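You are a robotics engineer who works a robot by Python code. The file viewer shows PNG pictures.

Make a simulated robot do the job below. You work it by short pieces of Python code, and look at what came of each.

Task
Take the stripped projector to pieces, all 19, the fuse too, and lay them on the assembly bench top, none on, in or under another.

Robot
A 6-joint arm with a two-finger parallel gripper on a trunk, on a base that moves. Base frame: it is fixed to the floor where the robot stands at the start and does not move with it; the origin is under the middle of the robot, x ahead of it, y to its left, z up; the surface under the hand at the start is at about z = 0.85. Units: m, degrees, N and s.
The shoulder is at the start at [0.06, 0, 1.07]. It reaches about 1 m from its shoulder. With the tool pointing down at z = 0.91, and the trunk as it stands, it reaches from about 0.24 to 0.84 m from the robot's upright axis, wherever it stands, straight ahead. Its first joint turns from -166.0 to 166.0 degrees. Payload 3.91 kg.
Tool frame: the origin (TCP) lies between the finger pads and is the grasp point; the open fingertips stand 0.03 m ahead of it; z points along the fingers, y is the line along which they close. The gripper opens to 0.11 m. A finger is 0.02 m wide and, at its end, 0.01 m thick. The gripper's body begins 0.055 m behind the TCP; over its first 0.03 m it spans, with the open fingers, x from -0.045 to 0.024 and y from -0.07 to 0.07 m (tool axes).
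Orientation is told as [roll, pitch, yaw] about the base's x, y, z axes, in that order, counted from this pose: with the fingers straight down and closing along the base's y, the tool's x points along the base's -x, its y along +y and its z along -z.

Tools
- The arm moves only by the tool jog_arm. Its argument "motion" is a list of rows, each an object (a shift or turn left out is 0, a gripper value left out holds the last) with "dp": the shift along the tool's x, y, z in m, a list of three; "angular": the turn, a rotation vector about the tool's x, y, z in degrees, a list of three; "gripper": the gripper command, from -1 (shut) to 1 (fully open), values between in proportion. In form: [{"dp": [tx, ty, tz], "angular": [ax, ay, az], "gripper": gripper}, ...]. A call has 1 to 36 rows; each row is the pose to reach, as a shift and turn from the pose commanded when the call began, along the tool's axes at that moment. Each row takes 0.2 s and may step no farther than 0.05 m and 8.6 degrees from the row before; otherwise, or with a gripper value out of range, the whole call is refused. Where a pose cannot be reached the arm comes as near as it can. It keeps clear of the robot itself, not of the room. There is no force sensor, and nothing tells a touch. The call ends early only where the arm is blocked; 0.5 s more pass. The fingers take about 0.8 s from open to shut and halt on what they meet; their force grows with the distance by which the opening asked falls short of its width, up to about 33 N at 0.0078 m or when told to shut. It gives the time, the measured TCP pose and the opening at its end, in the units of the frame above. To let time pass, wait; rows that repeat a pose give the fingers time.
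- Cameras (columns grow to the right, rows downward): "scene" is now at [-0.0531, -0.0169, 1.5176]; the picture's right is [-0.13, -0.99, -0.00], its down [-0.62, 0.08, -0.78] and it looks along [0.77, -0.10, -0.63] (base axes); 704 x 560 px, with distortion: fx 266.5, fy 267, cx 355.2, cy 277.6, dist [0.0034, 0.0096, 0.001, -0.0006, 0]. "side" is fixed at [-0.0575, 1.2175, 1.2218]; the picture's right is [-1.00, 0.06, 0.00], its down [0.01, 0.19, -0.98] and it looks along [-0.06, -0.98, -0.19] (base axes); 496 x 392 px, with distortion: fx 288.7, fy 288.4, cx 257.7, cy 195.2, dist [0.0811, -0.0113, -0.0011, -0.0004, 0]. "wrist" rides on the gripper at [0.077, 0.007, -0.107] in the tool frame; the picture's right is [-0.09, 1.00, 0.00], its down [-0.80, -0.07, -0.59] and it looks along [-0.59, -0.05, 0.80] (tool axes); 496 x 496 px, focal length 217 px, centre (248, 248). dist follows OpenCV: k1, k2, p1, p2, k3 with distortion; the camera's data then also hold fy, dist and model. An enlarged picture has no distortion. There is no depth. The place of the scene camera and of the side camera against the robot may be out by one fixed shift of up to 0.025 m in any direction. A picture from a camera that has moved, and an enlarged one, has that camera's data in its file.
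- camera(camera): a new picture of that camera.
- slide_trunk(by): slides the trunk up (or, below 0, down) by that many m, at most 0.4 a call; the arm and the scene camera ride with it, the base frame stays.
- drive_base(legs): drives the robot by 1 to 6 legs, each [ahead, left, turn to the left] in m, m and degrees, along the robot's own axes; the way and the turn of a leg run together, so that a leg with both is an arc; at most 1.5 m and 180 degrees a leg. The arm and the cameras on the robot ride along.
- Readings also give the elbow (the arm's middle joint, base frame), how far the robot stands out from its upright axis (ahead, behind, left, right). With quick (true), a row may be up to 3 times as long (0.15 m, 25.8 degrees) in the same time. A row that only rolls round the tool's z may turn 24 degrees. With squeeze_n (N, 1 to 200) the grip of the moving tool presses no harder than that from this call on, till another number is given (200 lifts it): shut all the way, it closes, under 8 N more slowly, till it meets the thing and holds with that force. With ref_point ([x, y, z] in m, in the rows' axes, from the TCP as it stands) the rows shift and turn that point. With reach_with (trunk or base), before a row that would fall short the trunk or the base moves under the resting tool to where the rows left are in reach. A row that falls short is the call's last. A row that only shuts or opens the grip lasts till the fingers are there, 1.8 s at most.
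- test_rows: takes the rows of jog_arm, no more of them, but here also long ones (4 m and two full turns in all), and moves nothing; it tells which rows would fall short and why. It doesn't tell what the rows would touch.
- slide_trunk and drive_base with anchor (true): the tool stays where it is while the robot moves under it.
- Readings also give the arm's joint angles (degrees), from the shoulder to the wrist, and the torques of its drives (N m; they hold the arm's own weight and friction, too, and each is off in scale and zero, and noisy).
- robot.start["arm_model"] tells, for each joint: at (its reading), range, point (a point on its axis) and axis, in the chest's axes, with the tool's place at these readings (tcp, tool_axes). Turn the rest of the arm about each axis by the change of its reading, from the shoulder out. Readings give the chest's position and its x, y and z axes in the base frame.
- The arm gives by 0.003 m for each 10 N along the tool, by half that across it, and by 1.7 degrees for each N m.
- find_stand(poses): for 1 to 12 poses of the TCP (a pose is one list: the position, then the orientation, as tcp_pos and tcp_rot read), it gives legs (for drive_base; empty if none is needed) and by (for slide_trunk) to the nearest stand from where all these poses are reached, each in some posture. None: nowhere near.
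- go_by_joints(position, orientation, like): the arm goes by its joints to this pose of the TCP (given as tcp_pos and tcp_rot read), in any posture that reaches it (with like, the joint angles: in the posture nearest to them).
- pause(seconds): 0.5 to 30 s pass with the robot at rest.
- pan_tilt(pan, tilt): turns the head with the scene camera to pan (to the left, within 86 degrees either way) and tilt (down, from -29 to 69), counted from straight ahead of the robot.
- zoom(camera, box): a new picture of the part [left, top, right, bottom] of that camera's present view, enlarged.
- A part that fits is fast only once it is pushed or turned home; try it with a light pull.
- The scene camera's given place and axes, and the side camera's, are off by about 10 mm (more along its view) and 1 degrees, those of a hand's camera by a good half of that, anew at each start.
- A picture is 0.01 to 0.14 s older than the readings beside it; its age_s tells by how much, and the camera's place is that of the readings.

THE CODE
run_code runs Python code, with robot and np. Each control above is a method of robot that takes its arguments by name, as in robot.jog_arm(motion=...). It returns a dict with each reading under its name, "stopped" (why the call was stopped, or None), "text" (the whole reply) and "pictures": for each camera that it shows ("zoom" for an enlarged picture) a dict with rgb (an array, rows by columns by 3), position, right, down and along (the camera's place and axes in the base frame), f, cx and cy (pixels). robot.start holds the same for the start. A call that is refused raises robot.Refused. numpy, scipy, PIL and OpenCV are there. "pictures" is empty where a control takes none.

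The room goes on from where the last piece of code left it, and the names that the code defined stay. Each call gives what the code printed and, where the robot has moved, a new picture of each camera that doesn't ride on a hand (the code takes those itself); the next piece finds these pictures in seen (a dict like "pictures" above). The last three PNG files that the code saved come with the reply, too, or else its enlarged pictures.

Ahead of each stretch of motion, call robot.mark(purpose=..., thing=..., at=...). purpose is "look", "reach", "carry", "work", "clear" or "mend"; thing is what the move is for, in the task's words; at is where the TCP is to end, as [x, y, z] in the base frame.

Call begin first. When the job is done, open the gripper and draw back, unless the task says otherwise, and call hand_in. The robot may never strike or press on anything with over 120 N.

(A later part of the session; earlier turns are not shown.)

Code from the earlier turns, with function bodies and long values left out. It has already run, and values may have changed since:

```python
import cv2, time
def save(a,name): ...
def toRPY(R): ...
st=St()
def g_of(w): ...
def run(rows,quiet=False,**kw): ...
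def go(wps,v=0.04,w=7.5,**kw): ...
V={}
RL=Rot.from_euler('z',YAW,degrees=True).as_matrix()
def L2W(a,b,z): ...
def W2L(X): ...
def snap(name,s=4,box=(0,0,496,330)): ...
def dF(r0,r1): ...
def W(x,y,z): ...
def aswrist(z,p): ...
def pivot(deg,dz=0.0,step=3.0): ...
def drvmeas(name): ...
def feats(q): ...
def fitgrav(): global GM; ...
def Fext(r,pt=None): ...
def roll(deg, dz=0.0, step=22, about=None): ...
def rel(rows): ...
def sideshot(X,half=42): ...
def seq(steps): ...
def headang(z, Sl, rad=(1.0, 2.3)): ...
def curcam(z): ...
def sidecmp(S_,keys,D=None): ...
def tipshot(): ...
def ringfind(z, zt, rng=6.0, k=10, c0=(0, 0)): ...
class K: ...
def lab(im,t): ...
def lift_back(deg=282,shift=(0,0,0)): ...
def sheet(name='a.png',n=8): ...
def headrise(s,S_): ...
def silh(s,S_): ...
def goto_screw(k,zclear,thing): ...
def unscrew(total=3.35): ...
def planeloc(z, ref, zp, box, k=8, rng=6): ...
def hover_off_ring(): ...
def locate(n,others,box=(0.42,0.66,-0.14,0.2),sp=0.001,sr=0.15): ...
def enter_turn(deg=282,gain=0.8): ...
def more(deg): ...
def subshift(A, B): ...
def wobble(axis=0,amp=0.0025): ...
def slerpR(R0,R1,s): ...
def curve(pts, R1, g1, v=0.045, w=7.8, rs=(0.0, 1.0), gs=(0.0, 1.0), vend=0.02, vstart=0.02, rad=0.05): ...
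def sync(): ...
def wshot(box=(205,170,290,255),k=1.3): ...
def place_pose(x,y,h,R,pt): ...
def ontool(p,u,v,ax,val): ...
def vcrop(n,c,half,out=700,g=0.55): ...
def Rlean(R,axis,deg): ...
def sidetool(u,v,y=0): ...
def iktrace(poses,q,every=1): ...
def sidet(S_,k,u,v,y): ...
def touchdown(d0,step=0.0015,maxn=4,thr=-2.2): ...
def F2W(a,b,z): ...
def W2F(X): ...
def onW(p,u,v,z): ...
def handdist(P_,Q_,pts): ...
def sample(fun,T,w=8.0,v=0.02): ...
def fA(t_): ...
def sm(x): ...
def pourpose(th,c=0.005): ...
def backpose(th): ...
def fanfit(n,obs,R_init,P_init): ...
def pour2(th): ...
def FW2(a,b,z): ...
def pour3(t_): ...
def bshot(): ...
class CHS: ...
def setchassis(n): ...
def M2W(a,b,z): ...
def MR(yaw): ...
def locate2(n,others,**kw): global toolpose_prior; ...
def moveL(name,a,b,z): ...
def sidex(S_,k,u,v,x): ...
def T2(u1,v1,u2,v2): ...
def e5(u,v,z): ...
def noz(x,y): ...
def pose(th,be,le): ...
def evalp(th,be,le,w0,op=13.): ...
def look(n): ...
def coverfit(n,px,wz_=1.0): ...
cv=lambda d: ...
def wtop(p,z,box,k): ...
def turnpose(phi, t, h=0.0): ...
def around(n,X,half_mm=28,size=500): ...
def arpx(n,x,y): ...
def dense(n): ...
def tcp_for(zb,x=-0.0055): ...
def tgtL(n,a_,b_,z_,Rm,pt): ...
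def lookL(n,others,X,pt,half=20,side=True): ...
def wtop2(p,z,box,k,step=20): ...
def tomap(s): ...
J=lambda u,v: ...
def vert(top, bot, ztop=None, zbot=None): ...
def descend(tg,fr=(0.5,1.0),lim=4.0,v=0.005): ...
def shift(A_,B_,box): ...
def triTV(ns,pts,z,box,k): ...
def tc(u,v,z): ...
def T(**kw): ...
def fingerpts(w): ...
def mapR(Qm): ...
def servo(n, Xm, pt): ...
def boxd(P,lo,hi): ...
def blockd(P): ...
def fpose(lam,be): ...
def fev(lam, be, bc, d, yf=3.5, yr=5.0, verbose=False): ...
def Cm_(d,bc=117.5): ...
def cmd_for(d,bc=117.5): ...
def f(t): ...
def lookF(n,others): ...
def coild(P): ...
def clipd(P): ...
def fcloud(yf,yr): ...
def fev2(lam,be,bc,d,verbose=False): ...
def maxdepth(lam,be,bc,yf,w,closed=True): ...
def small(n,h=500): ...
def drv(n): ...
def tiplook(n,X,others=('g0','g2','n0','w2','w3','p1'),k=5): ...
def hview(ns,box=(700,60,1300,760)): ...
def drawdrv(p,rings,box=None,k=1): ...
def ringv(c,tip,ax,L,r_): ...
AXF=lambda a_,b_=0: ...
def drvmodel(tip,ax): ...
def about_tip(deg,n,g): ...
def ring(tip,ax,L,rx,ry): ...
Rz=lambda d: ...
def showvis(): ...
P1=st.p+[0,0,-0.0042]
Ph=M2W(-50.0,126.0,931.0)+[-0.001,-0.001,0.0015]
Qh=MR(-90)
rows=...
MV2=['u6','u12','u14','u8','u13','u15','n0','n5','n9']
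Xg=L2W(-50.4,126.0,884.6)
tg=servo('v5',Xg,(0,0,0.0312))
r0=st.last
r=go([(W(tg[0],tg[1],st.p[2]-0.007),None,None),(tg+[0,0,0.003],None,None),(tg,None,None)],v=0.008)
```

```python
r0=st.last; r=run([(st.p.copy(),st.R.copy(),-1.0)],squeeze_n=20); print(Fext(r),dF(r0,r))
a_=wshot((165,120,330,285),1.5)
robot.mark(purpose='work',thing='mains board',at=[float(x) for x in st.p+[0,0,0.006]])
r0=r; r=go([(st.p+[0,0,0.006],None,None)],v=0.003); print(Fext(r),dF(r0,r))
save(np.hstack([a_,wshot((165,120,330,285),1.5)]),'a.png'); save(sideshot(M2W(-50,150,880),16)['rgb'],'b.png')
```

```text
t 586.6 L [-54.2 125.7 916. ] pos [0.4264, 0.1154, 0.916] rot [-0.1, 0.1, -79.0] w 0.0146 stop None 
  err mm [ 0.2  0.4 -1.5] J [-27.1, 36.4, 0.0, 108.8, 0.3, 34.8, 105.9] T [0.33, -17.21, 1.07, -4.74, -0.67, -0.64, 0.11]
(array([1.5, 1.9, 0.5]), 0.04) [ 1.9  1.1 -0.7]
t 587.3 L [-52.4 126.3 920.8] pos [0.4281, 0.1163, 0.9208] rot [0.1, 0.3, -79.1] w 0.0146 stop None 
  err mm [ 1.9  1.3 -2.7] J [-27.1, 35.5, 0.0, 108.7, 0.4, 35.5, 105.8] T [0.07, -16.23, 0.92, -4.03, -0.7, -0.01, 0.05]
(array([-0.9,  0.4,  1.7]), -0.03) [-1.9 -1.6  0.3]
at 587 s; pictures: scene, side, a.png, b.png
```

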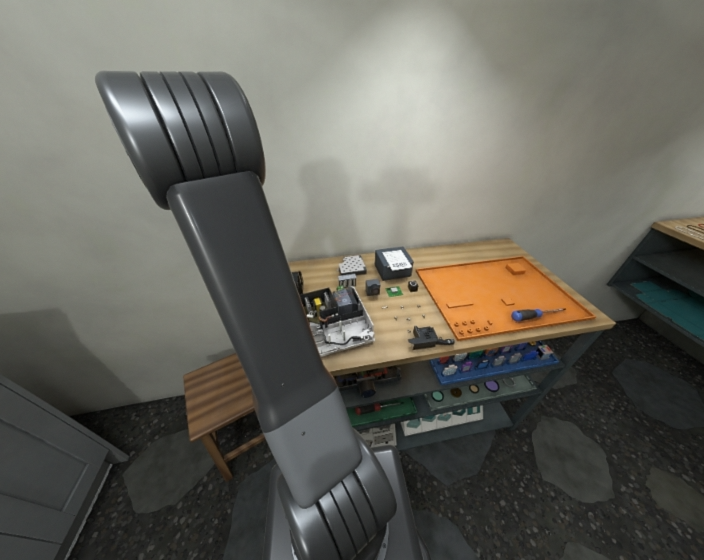

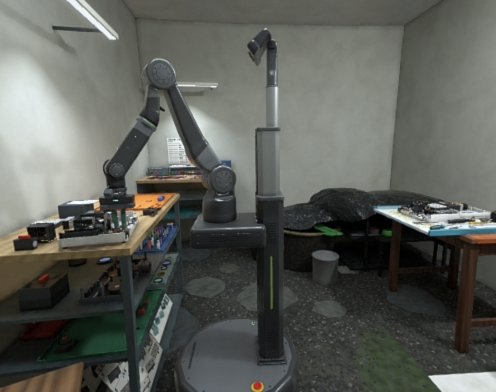

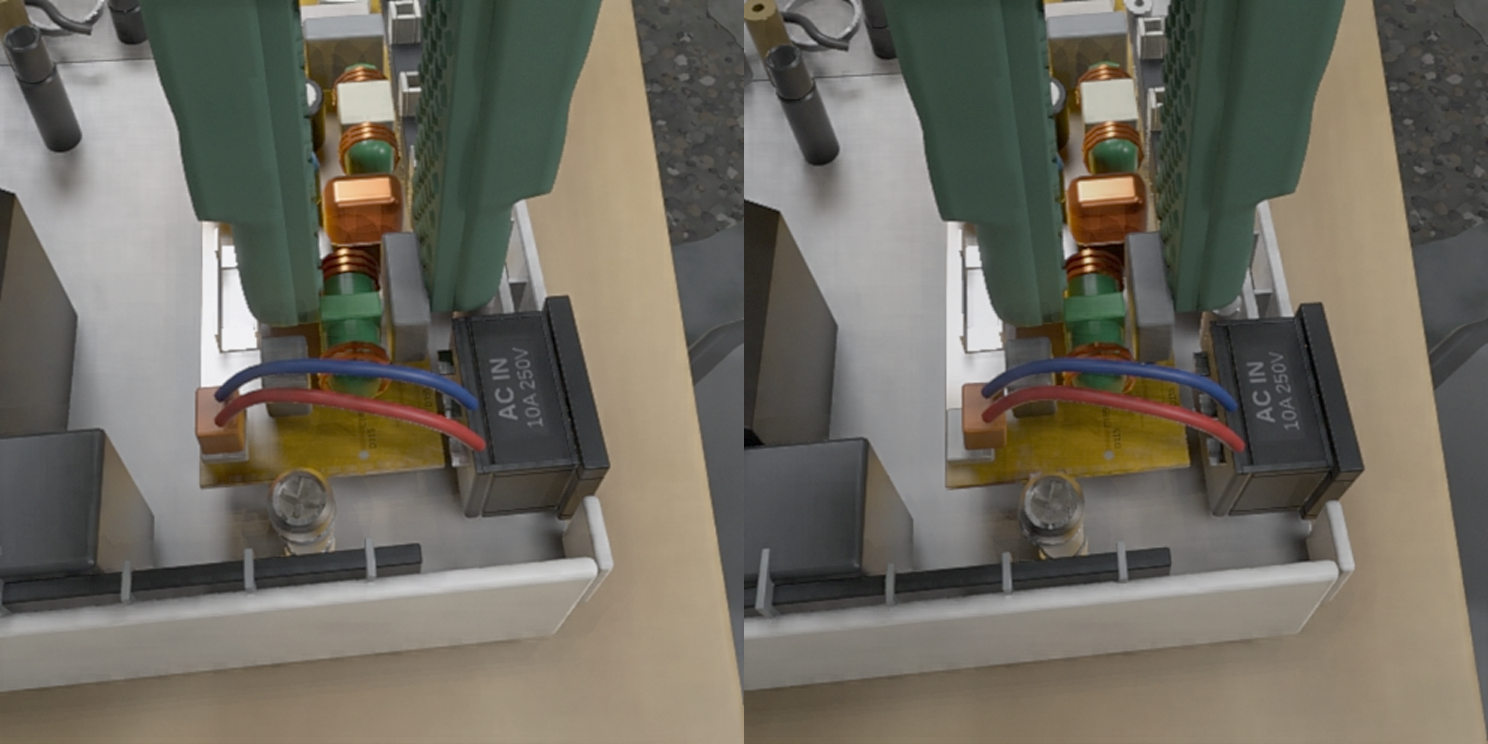

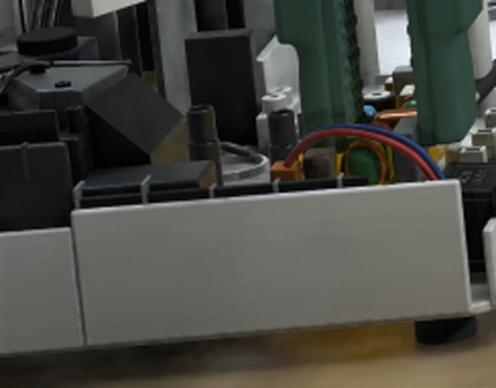

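```python
robot.mark(purpose='mend',thing='mains board',at=[float(x) for x in st.p+[-0.002,-0.001,-0.006]])
r0=st.last; r=go([(st.p+[-0.002,-0.001,-0.002],None,None),(st.p+[-0.002,-0.001,-0.004],None,None)],v=0.003); print(Fext(r),dF(r0,r))
b_=wshot((165,120,330,285),1.5); save(np.hstack([a_,b_]),'a.png')
p=snap('v7'); locate2('v7',['u6','u12','u14','v5','v6'])
```

```text
t 588.1 L [-55.2 126.2 917.6] pos [0.4253, 0.1157, 0.9176] rot [0.2, 0.2, -79.2] w 0.0146 stop None 
  err mm [ 1.1  1.7 -1.9] J [-27.2, 35.9, 0.0, 109.2, 0.3, 34.7, 106.1] T [0.43, -15.93, 0.24, -3.01, -0.25, 0.35, 0.05]
(array([-3.1,  0.8,  0.7]), -0.02) [-2.5  0.8 -0.7]
v7 [28, 18, 29, 255, 250] shift [-0.4  0.4  0. ] [-0.   -0.05  0.13] tool L [-51.6 126.9 917.5] [  0.2    0.13 -80.54] cmd L [-56.6 124.6 919.5]
at 588 s; pictures: scene, side, a.png
```

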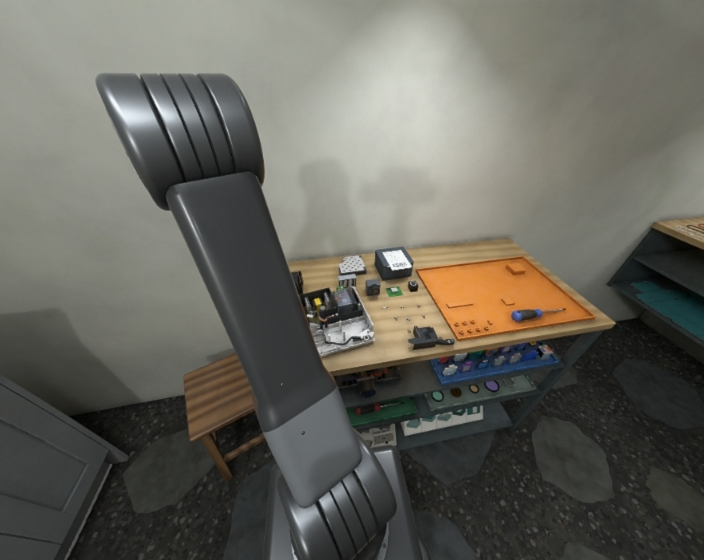

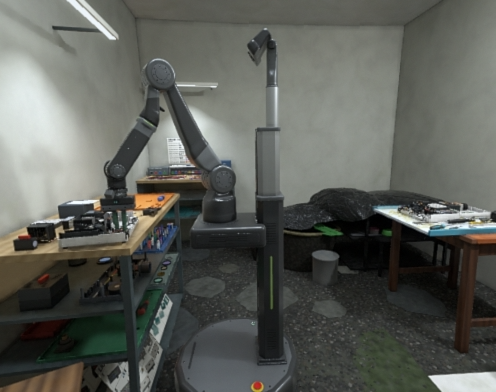

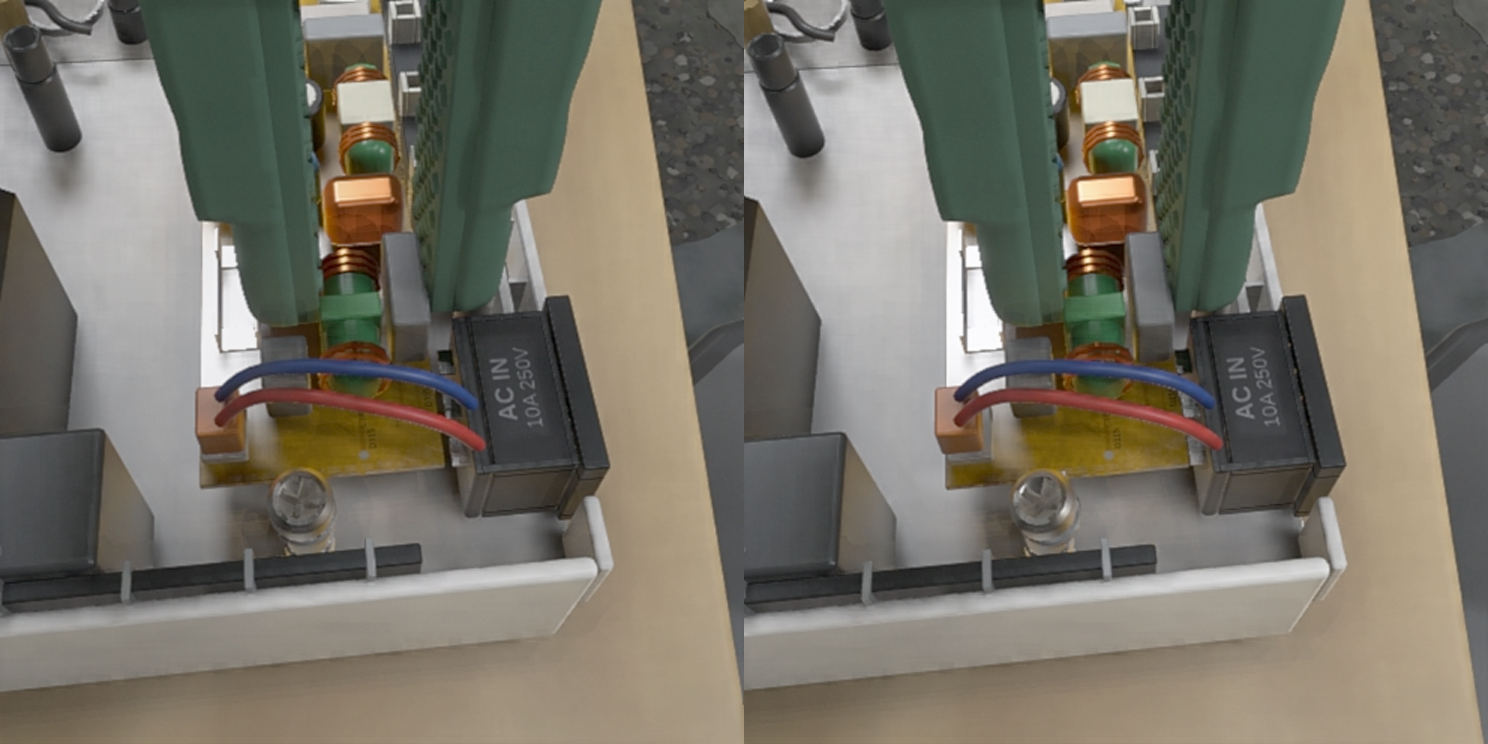

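```python
r0=st.last; r=go([(st.p+[0.001,0,-0.002],None,None)],v=0.003); print(Fext(r),dF(r0,r))
robot.mark(purpose='clear',thing='mains board',at=[float(x) for x in st.p+[0,0,0.02]])
r=run([(st.p.copy(),st.R.copy(),g_of(0.024))])
b_=wshot((165,120,330,285),1.5); save(np.hstack([a_,b_]),'a.png')
p=snap('v8'); locate2('v8',['u6','u12','u14','v5','v6'])
X=L2W(-62,150,878)
ims=[around(n,X,30,650) for n in('u13','u6','u15','u10','v5','u2')]
save(np.vstack([np.hstack(ims[:3]),np.hstack(ims[3:])]),'b.png')
```

```text
t 588.6 L [-54.9 126.  916.6] pos [0.4257, 0.1156, 0.9166] rot [0.1, 0.3, -79.1] w 0.0146 stop None 
  err mm [ 0.5  1.6 -0.9] J [-27.1, 36.1, 0.0, 109.2, 0.4, 34.4, 105.8] T [0.38, -15.51, 0.33, -3.05, -0.53, 0.09, 0.23]
(array([-1.4,  0.1, -0.9]), 0.15) [ 1.8 -1.  -1.7]
t 589.5 L [-54.8 126.  916.4] pos [0.4258, 0.1156, 0.9164] rot [0.1, 0.2, -79.1] w 0.0236 stop None 
  err mm [ 0.6  1.6 -1.1] J [-27.1, 36.1, 0.0, 109.2, 0.3, 34.5, 105.8] T [1.25, -16.31, 0.69, -4.16, -0.49, 0.03, 0.05]
v8 [30, 21, 21, 292, 420] shift [-0.1 -0.  -0.4] [-0.02 -0.01  0.06] tool L [-51.6 126.5 915.9] [  0.08   0.17 -80.45] cmd L [-55.6 124.5 917.5]
at 589 s; pictures: scene, side, a.png, b.png
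```

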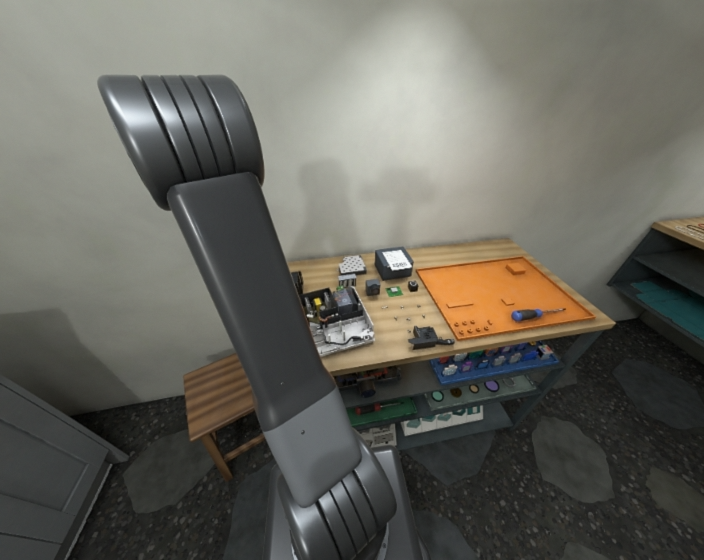

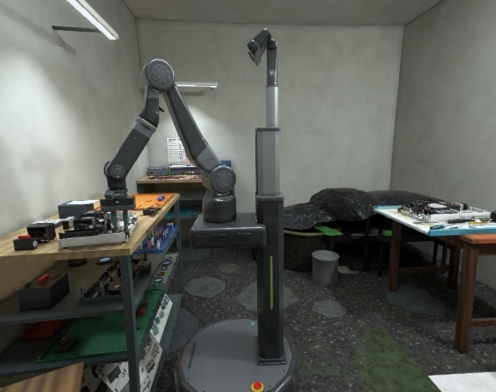

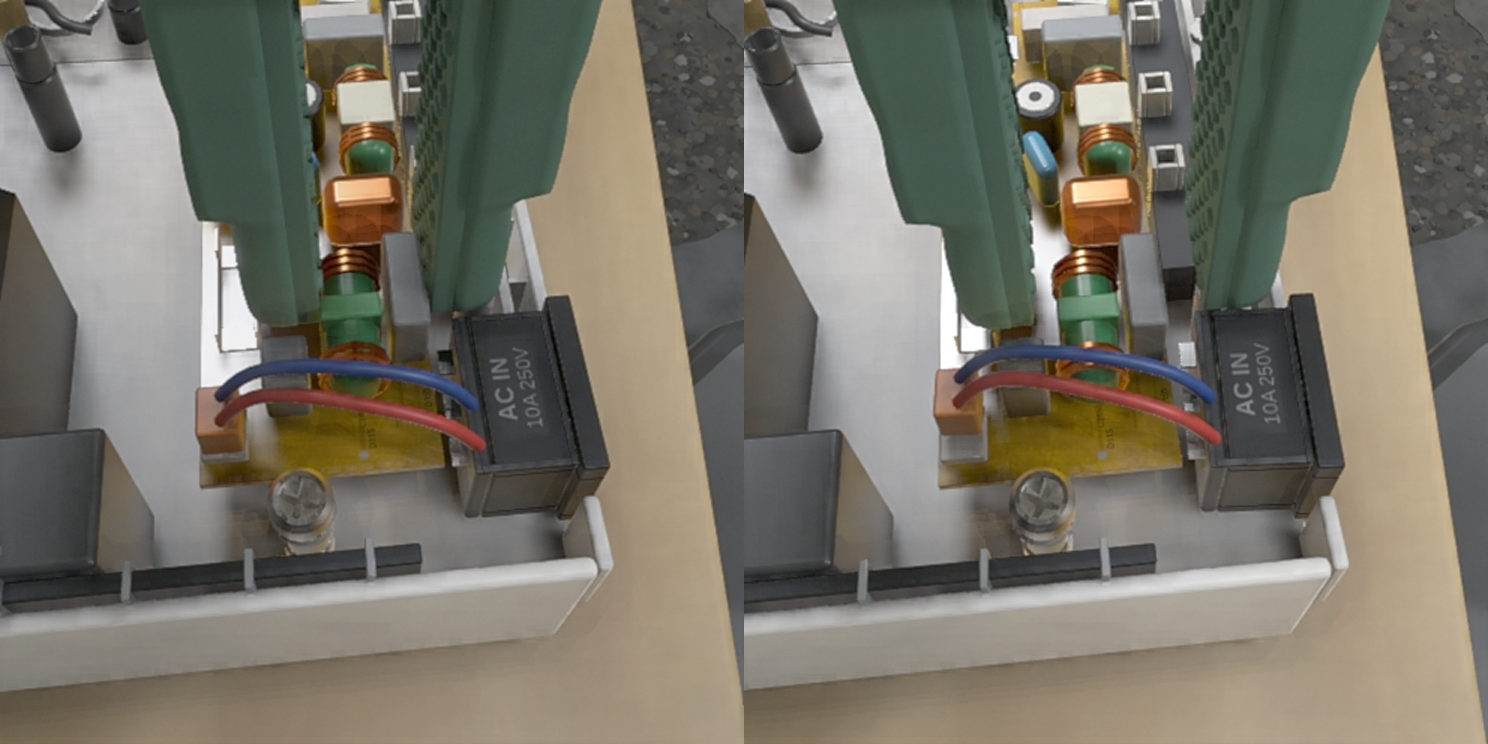

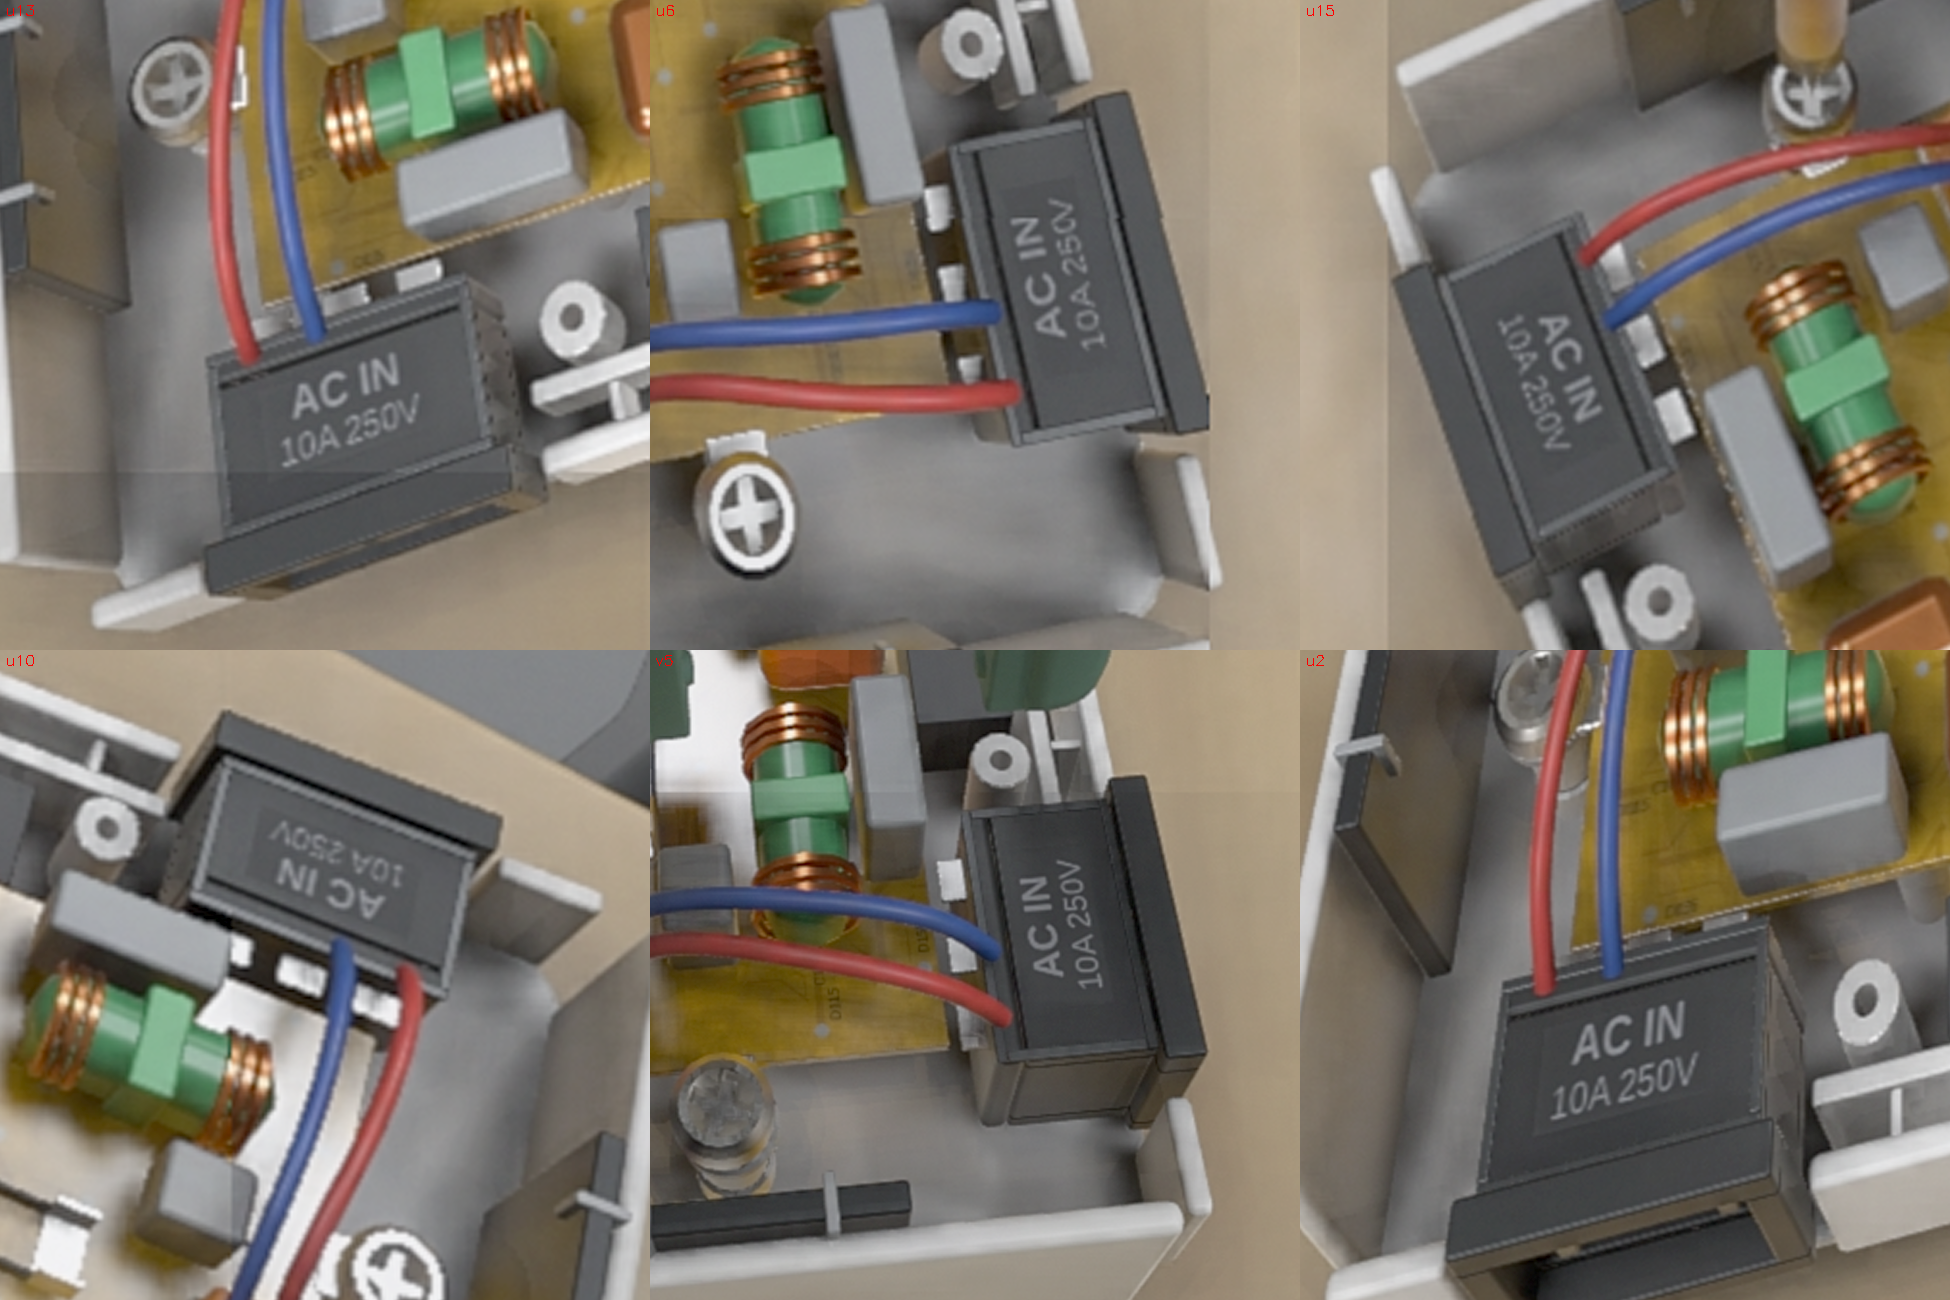

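```python
print('inner rail end',T(u13=(537,388),u6=(1028,90),u10=(158,805),u2=(1819,1082),u15=(1591,577)))
print('outer wall end',T(u13=(549,460),u6=(1085,76),u10=(175,752),u2=(1818,1163),u15=(1535,607)))
print('corner far',T(u13=(99,611),u6=(1214,575),u10=(594,900),v5=(1201,1205),u15=(1382,174)))
print('corner near',T(u6=(1190,462),u10=(508,866),v5=(1181,1105),u15=(1412,260)))
print('left wall end',T(v5=(1175,1215),u15=(1407,72),u13=(3,555)))
print('flange top FL',T(u13=(210,592),v5=(1205,1052),u10=(498,818),u2=(1450,1243),u15=(1395,280)))
print('flange top FR',T(u13=(520,488),v5=(1145,777),u10=(225,712),u2=(1772,1158),u6=(1130,95)))
print('flange top RR',T(u13=(512,448),v5=(1110,780),u10=(213,745),u2=(1770,1122),u6=(1095,100)))
print('body bottom RL',T(v5=(985,1124),u6=(985,440)))
ims=[around(n,L2W(-55,150,880),35,900) for n in('v6','v8')]; save(np.hstack(ims),'a.png'); save(cv2.resize(sideshot(M2W(-60,150,880),12)['rgb'],None,fx=2,fy=2),'b.png')
```

```text
inner rail end (array([-72.3, 132.5, 875.8]), array([0.1, 0.3, 0.3, 0.2, 0.3]))
outer wall end (array([-77.8, 132.3, 876.4]), array([0.2, 0.3, 0.3, 0.3, 0.1]))
corner far (array([-78. , 171.3, 879.1]), array([0.3, 0.8, 0.1, 0.4, 0.1]))
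corner near (array([-78.1, 163.2, 879. ]), array([0.5, 0.3, 0.2, 0.1]))
left wall end (array([-72.8, 175.1, 893.2]), array([0.1, 0.3, 0.3]))
flange top FL (array([-79.6, 160.6, 885.3]), array([0.3, 0.3, 0.2, 0.5, 0.1]))
flange top FR (array([-79.7, 134.7, 885. ]), array([0.8, 0.3, 0.2, 0.7, 0.5]))
flange top RR (array([-76.7, 134.7, 884.2]), array([0.5, 0.1, 0.2, 0.4, 0.3]))
body bottom RL (array([-63. , 159. , 861.7]), array([0.1, 0.1]))
at 589 s; pictures: a.png, b.png
```

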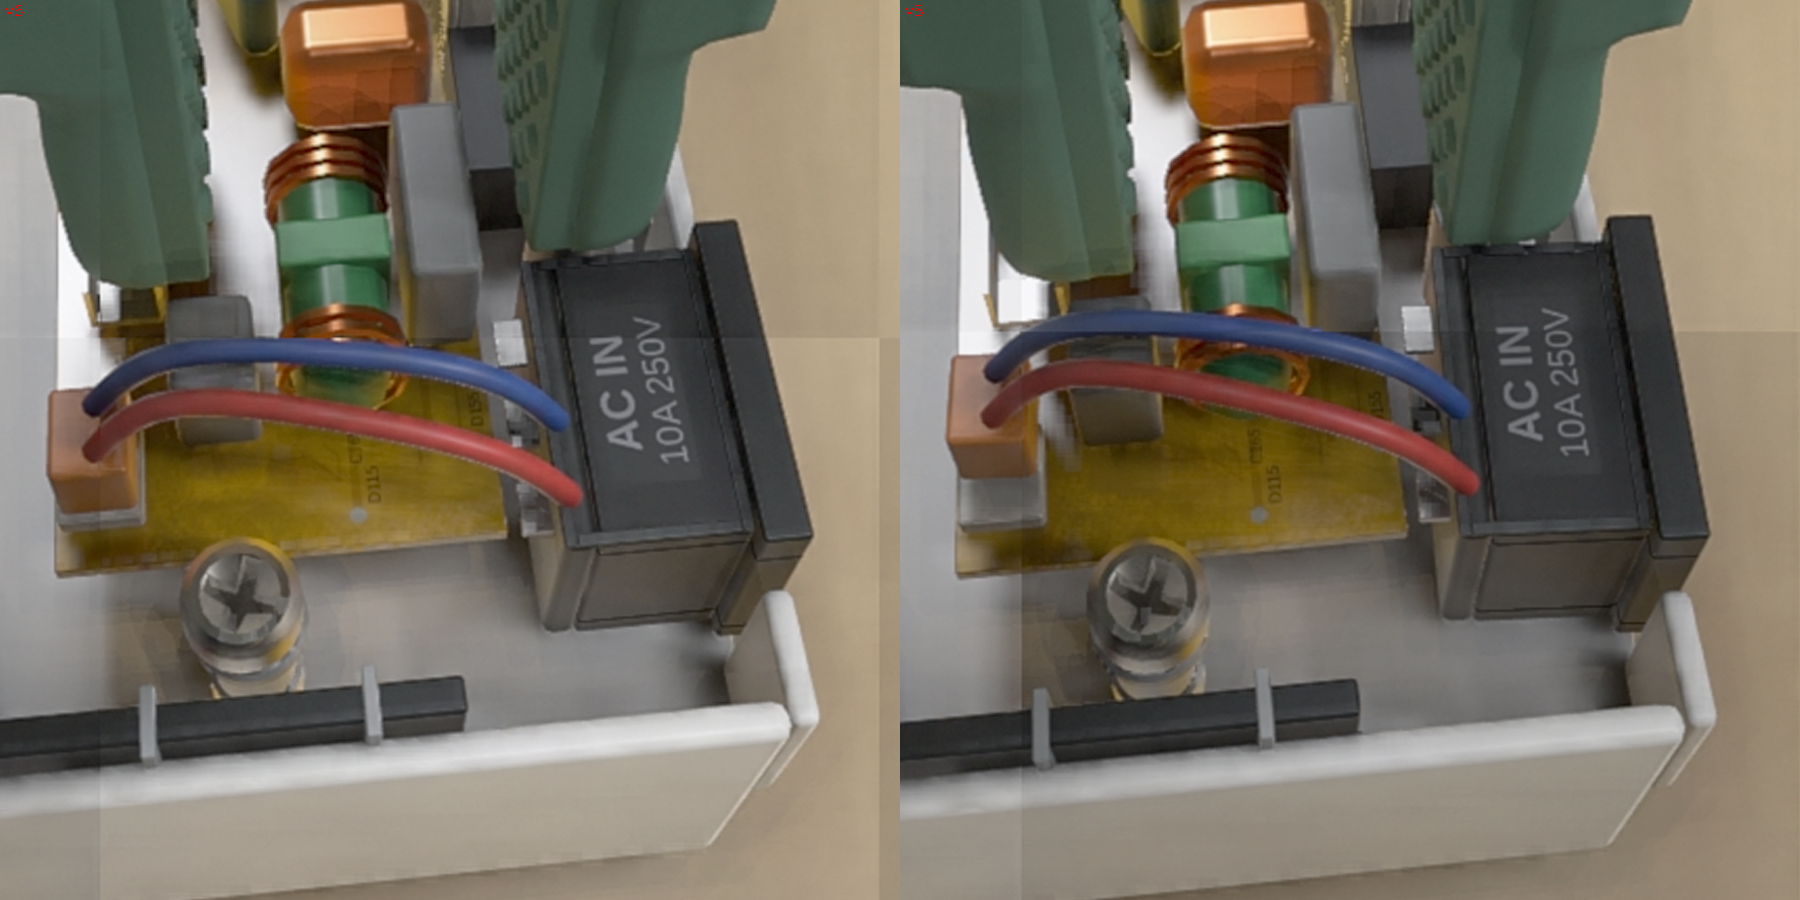

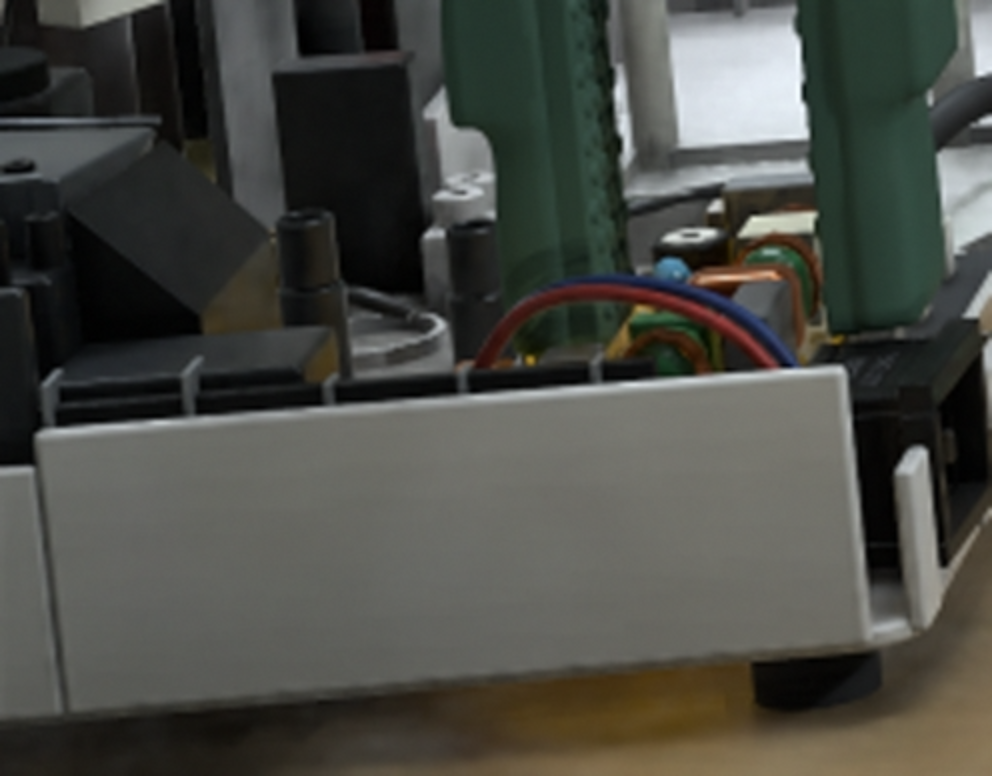

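```python
print([M2W(a,-131,860).round(3) for a in(-75,0,60,120)])
Ph=M2W(-83.0,147.5,922.5)+[-0.001,-0.001,0.0015]; Qh=MR(-2)
rows=curve([st.p+[0,0,0.024],Ph+[0,0,0.016],Ph],Qh,g_of(0.0315),v=0.02,w=7.8,rs=(0.3,0.8),gs=(0.3,0.7),vend=0.006,vstart=0.008,rad=0.008)
print([(W2L(P_).round(0),toRPY(Q_)[2].round(0)) for P_,Q_,_ in rows])
robot.mark(purpose='reach',thing='AC inlet',at=[float(x) for x in M2W(-83.0,147.5,911.0)])
r=run(rows)
Xi=L2W(-78.2,147.6,885.0); MV3=['u13','u2','u4','v3','v4','w2','w3','u15']
lookL('v9',MV3,Xi,(-0.005,0,0.0312),32)
```

```text
[array([ 0.45 , -0.142,  0.86 ]), array([ 0.524, -0.128,  0.86 ]), array([ 0.583, -0.117,  0.86 ]), array([ 0.642, -0.106,  0.86 ])]
[(array([-56., 124., 932.]), np.float64(-79.0)), (array([-58., 126., 940.]), np.float64(-74.0)), (array([-61., 128., 941.]), np.float64(-67.0)), (array([-63., 130., 941.]), np.float64(-59.0)), (array([-66., 131., 941.]), np.float64(-51.0)), (array([-69., 133., 941.]), np.float64(-44.0)), (array([-71., 135., 941.]), np.float64(-36.0)), (array([-74., 136., 941.]), np.float64(-28.0)), (array([-77., 138., 941.]), np.float64(-21.0)), (array([-79., 140., 940.]), np.float64(-13.0)), (array([-82., 142., 940.]), np.float64(-5.0)), (array([-85., 143., 940.]), np.float64(2.0)), (array([-88., 145., 935.]), np.float64(9.0)), (array([-88., 145., 924.]), np.float64(9.0))]
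t 592.5 L [-85.4 147.1 923.8] pos [0.3922, 0.1316, 0.9238] rot [-0.1, 0.0, 8.8] w 0.0306 stop None 
  err mm [ 2.5  2.1 -0.2] J [-32.2, 33.1, 0.0, 113.4, -0.1, 33.6, 23.4] T [0.86, -13.22, 0.52, -3.16, -0.33, -0.13, 0.06]
v9 [16, 20, 22, 46, 43, 17, 16, 13] shift [-0.7  1.   0.3] [ 0.05 -0.04  0.1 ] tool L [-82.8 149.  923.7] [-0.1  -0.03  7.42] cmd L [-88.2 145.4 924. ]
target in tool [-4.6 -1.2 38.7]
at 593 s; pictures: scene, side, b.png, a.png
```

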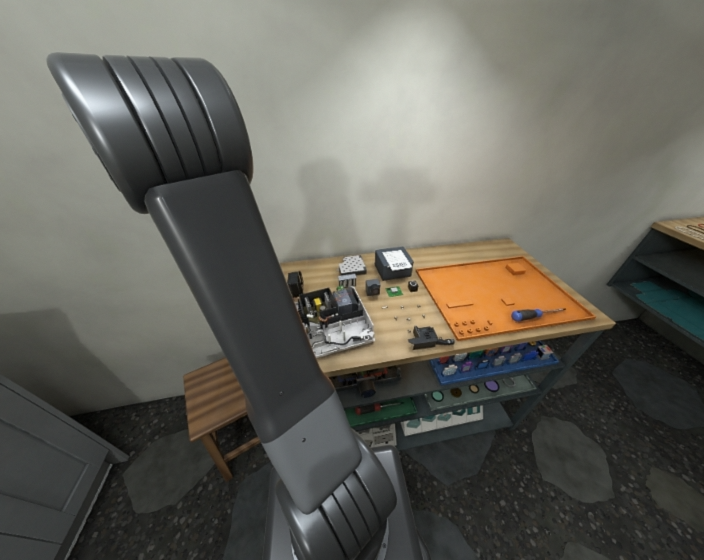

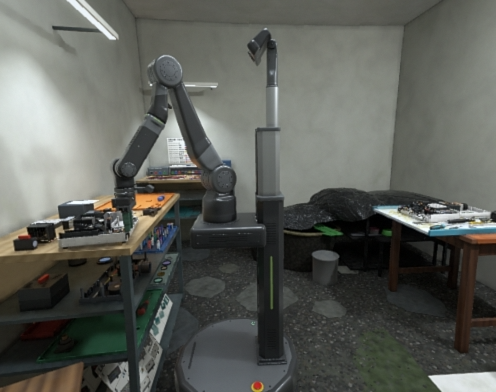

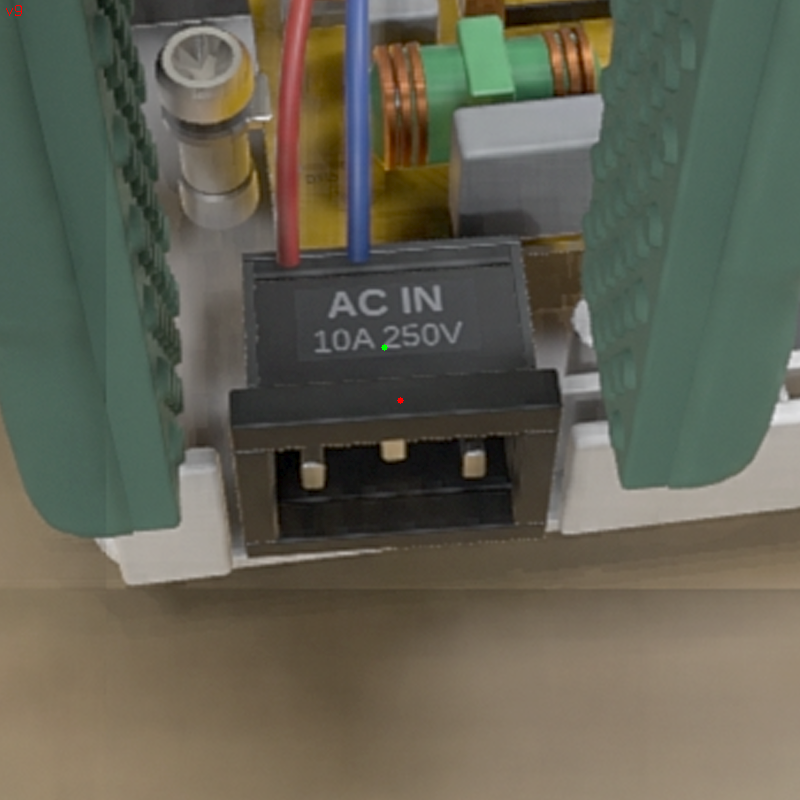

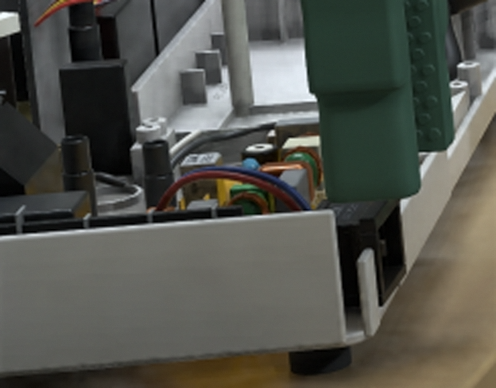

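```python
tg=servo('v9',L2W(-78.3,147.8,885.0),(-0.0052,0,0.0264)); print((tg-st.p)*1000)
r0=st.last
r=go([(W(tg[0],tg[1],st.p[2]-0.005),None,None),(tg+[0,0,0.002],None,None),(tg,None,None)],v=0.008); F=dF(r0,r); print(Fext(r),F)
if np.linalg.norm(F)<3:
    r0=r; r=run([(st.p.copy(),st.R.copy(),-1.0)],squeeze_n=18); print(Fext(r),dF(r0,r))
lookL('v10',MV3+['v9'],Xi,(-0.005,0,0.0264),32)
```

```text
[ -0.4875  -1.1138 -12.3021]
t 593.3 L [-87.2 146.5 923.6] pos [0.3905, 0.1307, 0.9236] rot [1.3, -1.0, 8.9] w 0.0304 stop None 
  err mm [ 1.3  2.3 11.9] J [-31.6, 33.1, 0.0, 113.8, 1.6, 31.7, 21.3] T [0.43, -1.31, 0.14, 1.49, 0.12, 0.32, -0.01]
(array([  0.6,  -2. , -34.2]), -0.11) [  1.3  -3.4 -30.6]
v10 [19, 24, 19, 33, 39, 7, 8, 7, 408] shift [ 0.   0.4 -0.3] [ 0.09 -0.24  0.02] tool L [-83.6 148.2 922.9] [ 1.38 -1.32  7.45] cmd L [-88.8 144.4 911.7]
target in tool [-4.6 -1.4 38. ]
at 593 s; pictures: scene, side, b.png, a.png
```

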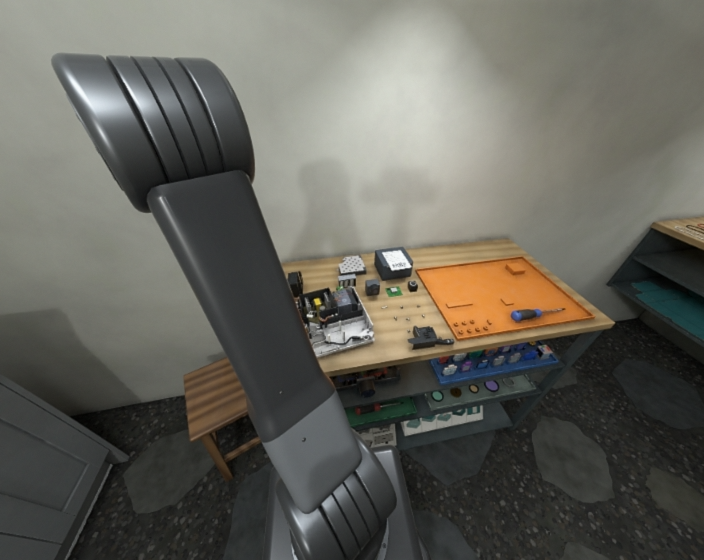

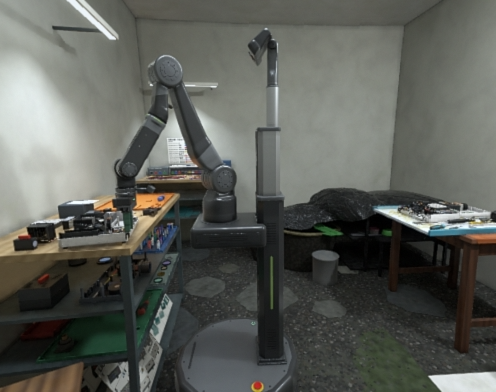

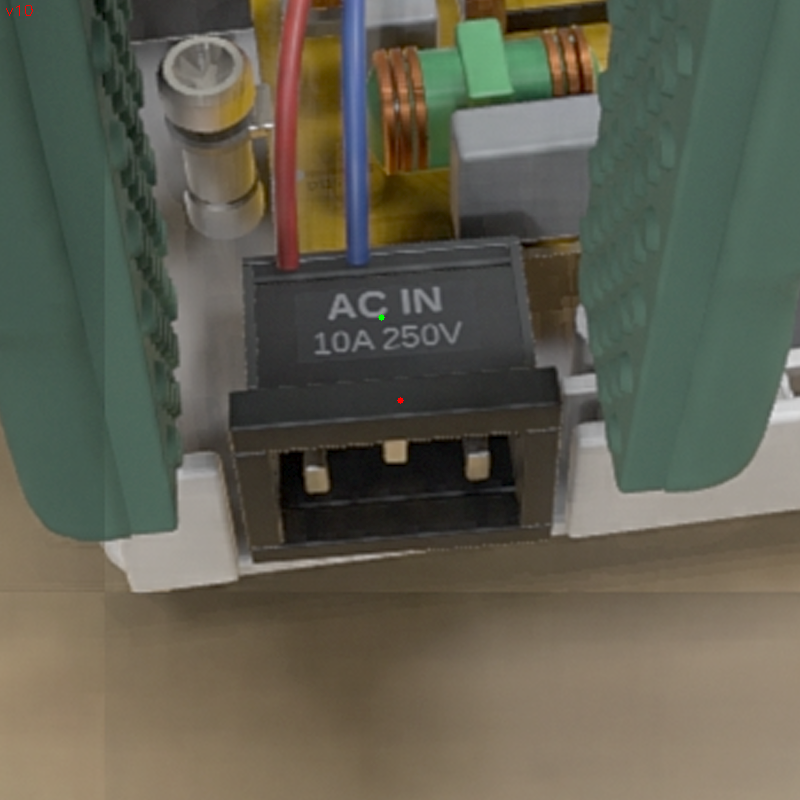

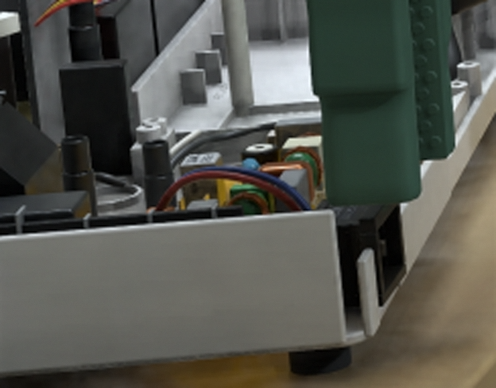

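```python
Pv9=V['v9']['cmd'][0]; P1=Pv9+CHS.R.T@(RL@np.array([-0.0035,-0.0018,0.0015])); Q1=MR(0.5)
robot.mark(purpose='mend',thing='AC inlet',at=[float(x) for x in P1+[0,0,-0.013]])
r=run([(Pv9+[0,0,0.002],st.R.copy(),st.g),(P1,Q1,st.g),(P1+[0,0,-0.0025],Q1,st.g),(P1+[0,0,-0.005],Q1,st.g)]); print(Fext(r))
lookL('v11',MV3+['v9'],Xi,(-0.0075,0,0.0264),32)
```

```text
t 594.4 L [-89.3 144.1 918.7] pos [0.3888, 0.128, 0.9187] rot [0.2, 0.0, 11.5] w 0.0305 stop None 
  err mm [ 2.2  0.9 -1.8] J [-32.0, 33.4, 0.0, 114.2, 0.3, 32.3, 20.2] T [0.73, -15.13, 0.34, -3.3, -0.59, -0.1, 0.13]
(array([ 0. ,  0.4, -0.2]), 0.06)
v11 [26, 26, 21, 29, 29, 11, 7, 13, 345] shift [-0.8  0.2  0.3] [-0.01 -0.06 -0.02] tool L [-86.8 146.6 919.5] [ 0.19 -0.13  9.97] cmd L [-91.6 143.6 920.5]
target in tool [-8.6  0.8 34.5]
at 594 s; pictures: scene, side, b.png, a.png
```

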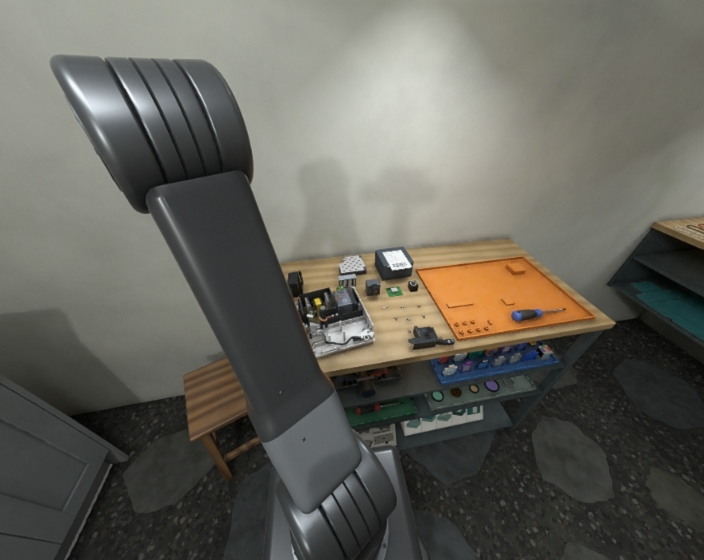

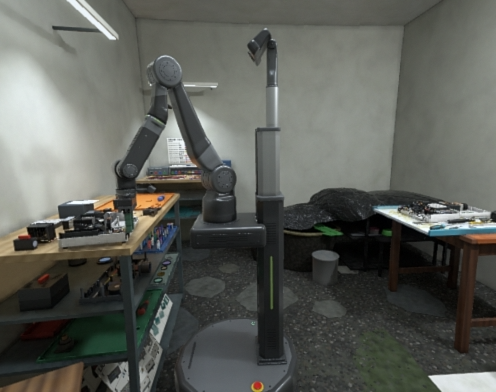

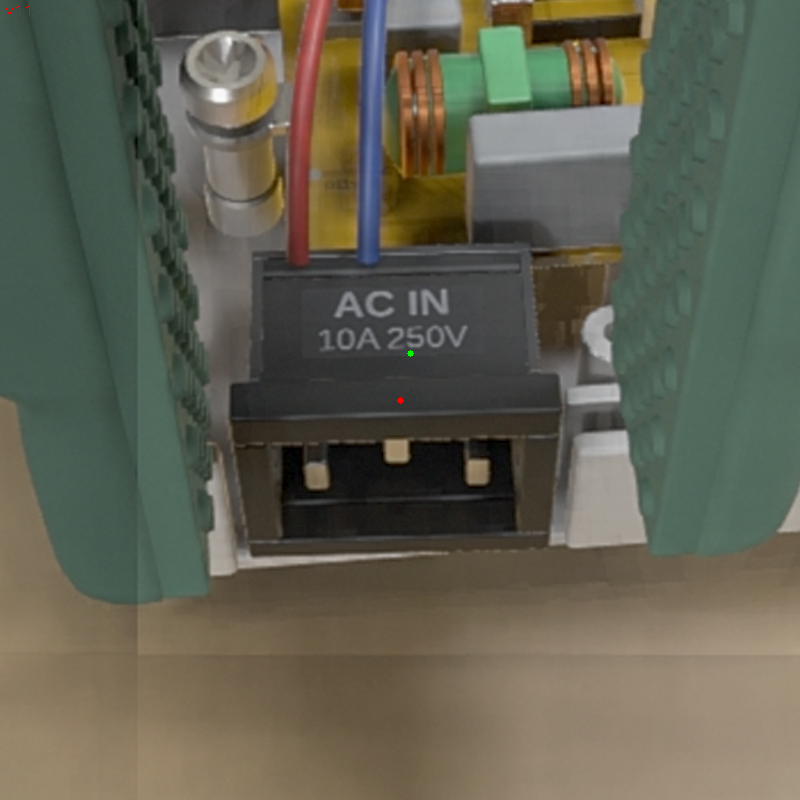

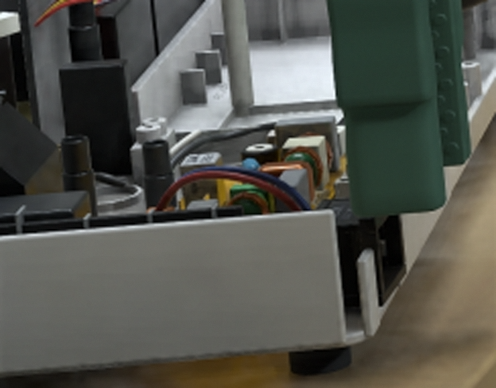

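```python
tg=st.p+CHS.R.T@(RL@np.array([0.0017,0.0012,-0.0075]))
robot.mark(purpose='reach',thing='AC inlet',at=[float(x) for x in tg])
ok=descend(tg,(0.62,1.0),lim=4,v=0.004); r=st.last
if ok:
    r0=r; r=run([(st.p.copy(),st.R.copy(),-1.0)],squeeze_n=18); print(Fext(r),dF(r0,r))
lookL('v12',MV3+['v9','v11'],Xi,(-0.007,0,0.0264),32)
```

```text
z 0.9140 Fext [ 0.3  0.7 -0.8] dF [ 0.1  0.4 -0.4]
  z 0.9118 Fext [-0.2  1.1 -1. ] dF [-0.4  0.7 -0.5]
t 596.7 L [-90.  145.7 911.5] pos [0.3879, 0.1294, 0.9115] rot [0.2, 0.1, 11.5] w 0.026 stop None 
  err mm [-0.2  0.8 -1.5] J [-32.2, 34.8, 0.0, 114.2, 0.2, 31.0, 20.5] T [0.91, -15.1, 0.47, -3.35, -0.67, 0.05, 0.11]
(array([-0. , -0.4,  0.5]), 0.04) [ 0.3 -1.5  1.3]
v12 [23, 15, 22, 25, 33, 11, 7, 193, 251] shift [ 0.2  0.6 -0.4] [-0.04  0.01  0.03] tool L [-85.9 148.  910.7] [0.05 0.09 9.99] cmd L [-89.9 144.8 913. ]
target in tool [-7.8 -0.5 25.7]
at 597 s; pictures: scene, side, b.png, a.png
```

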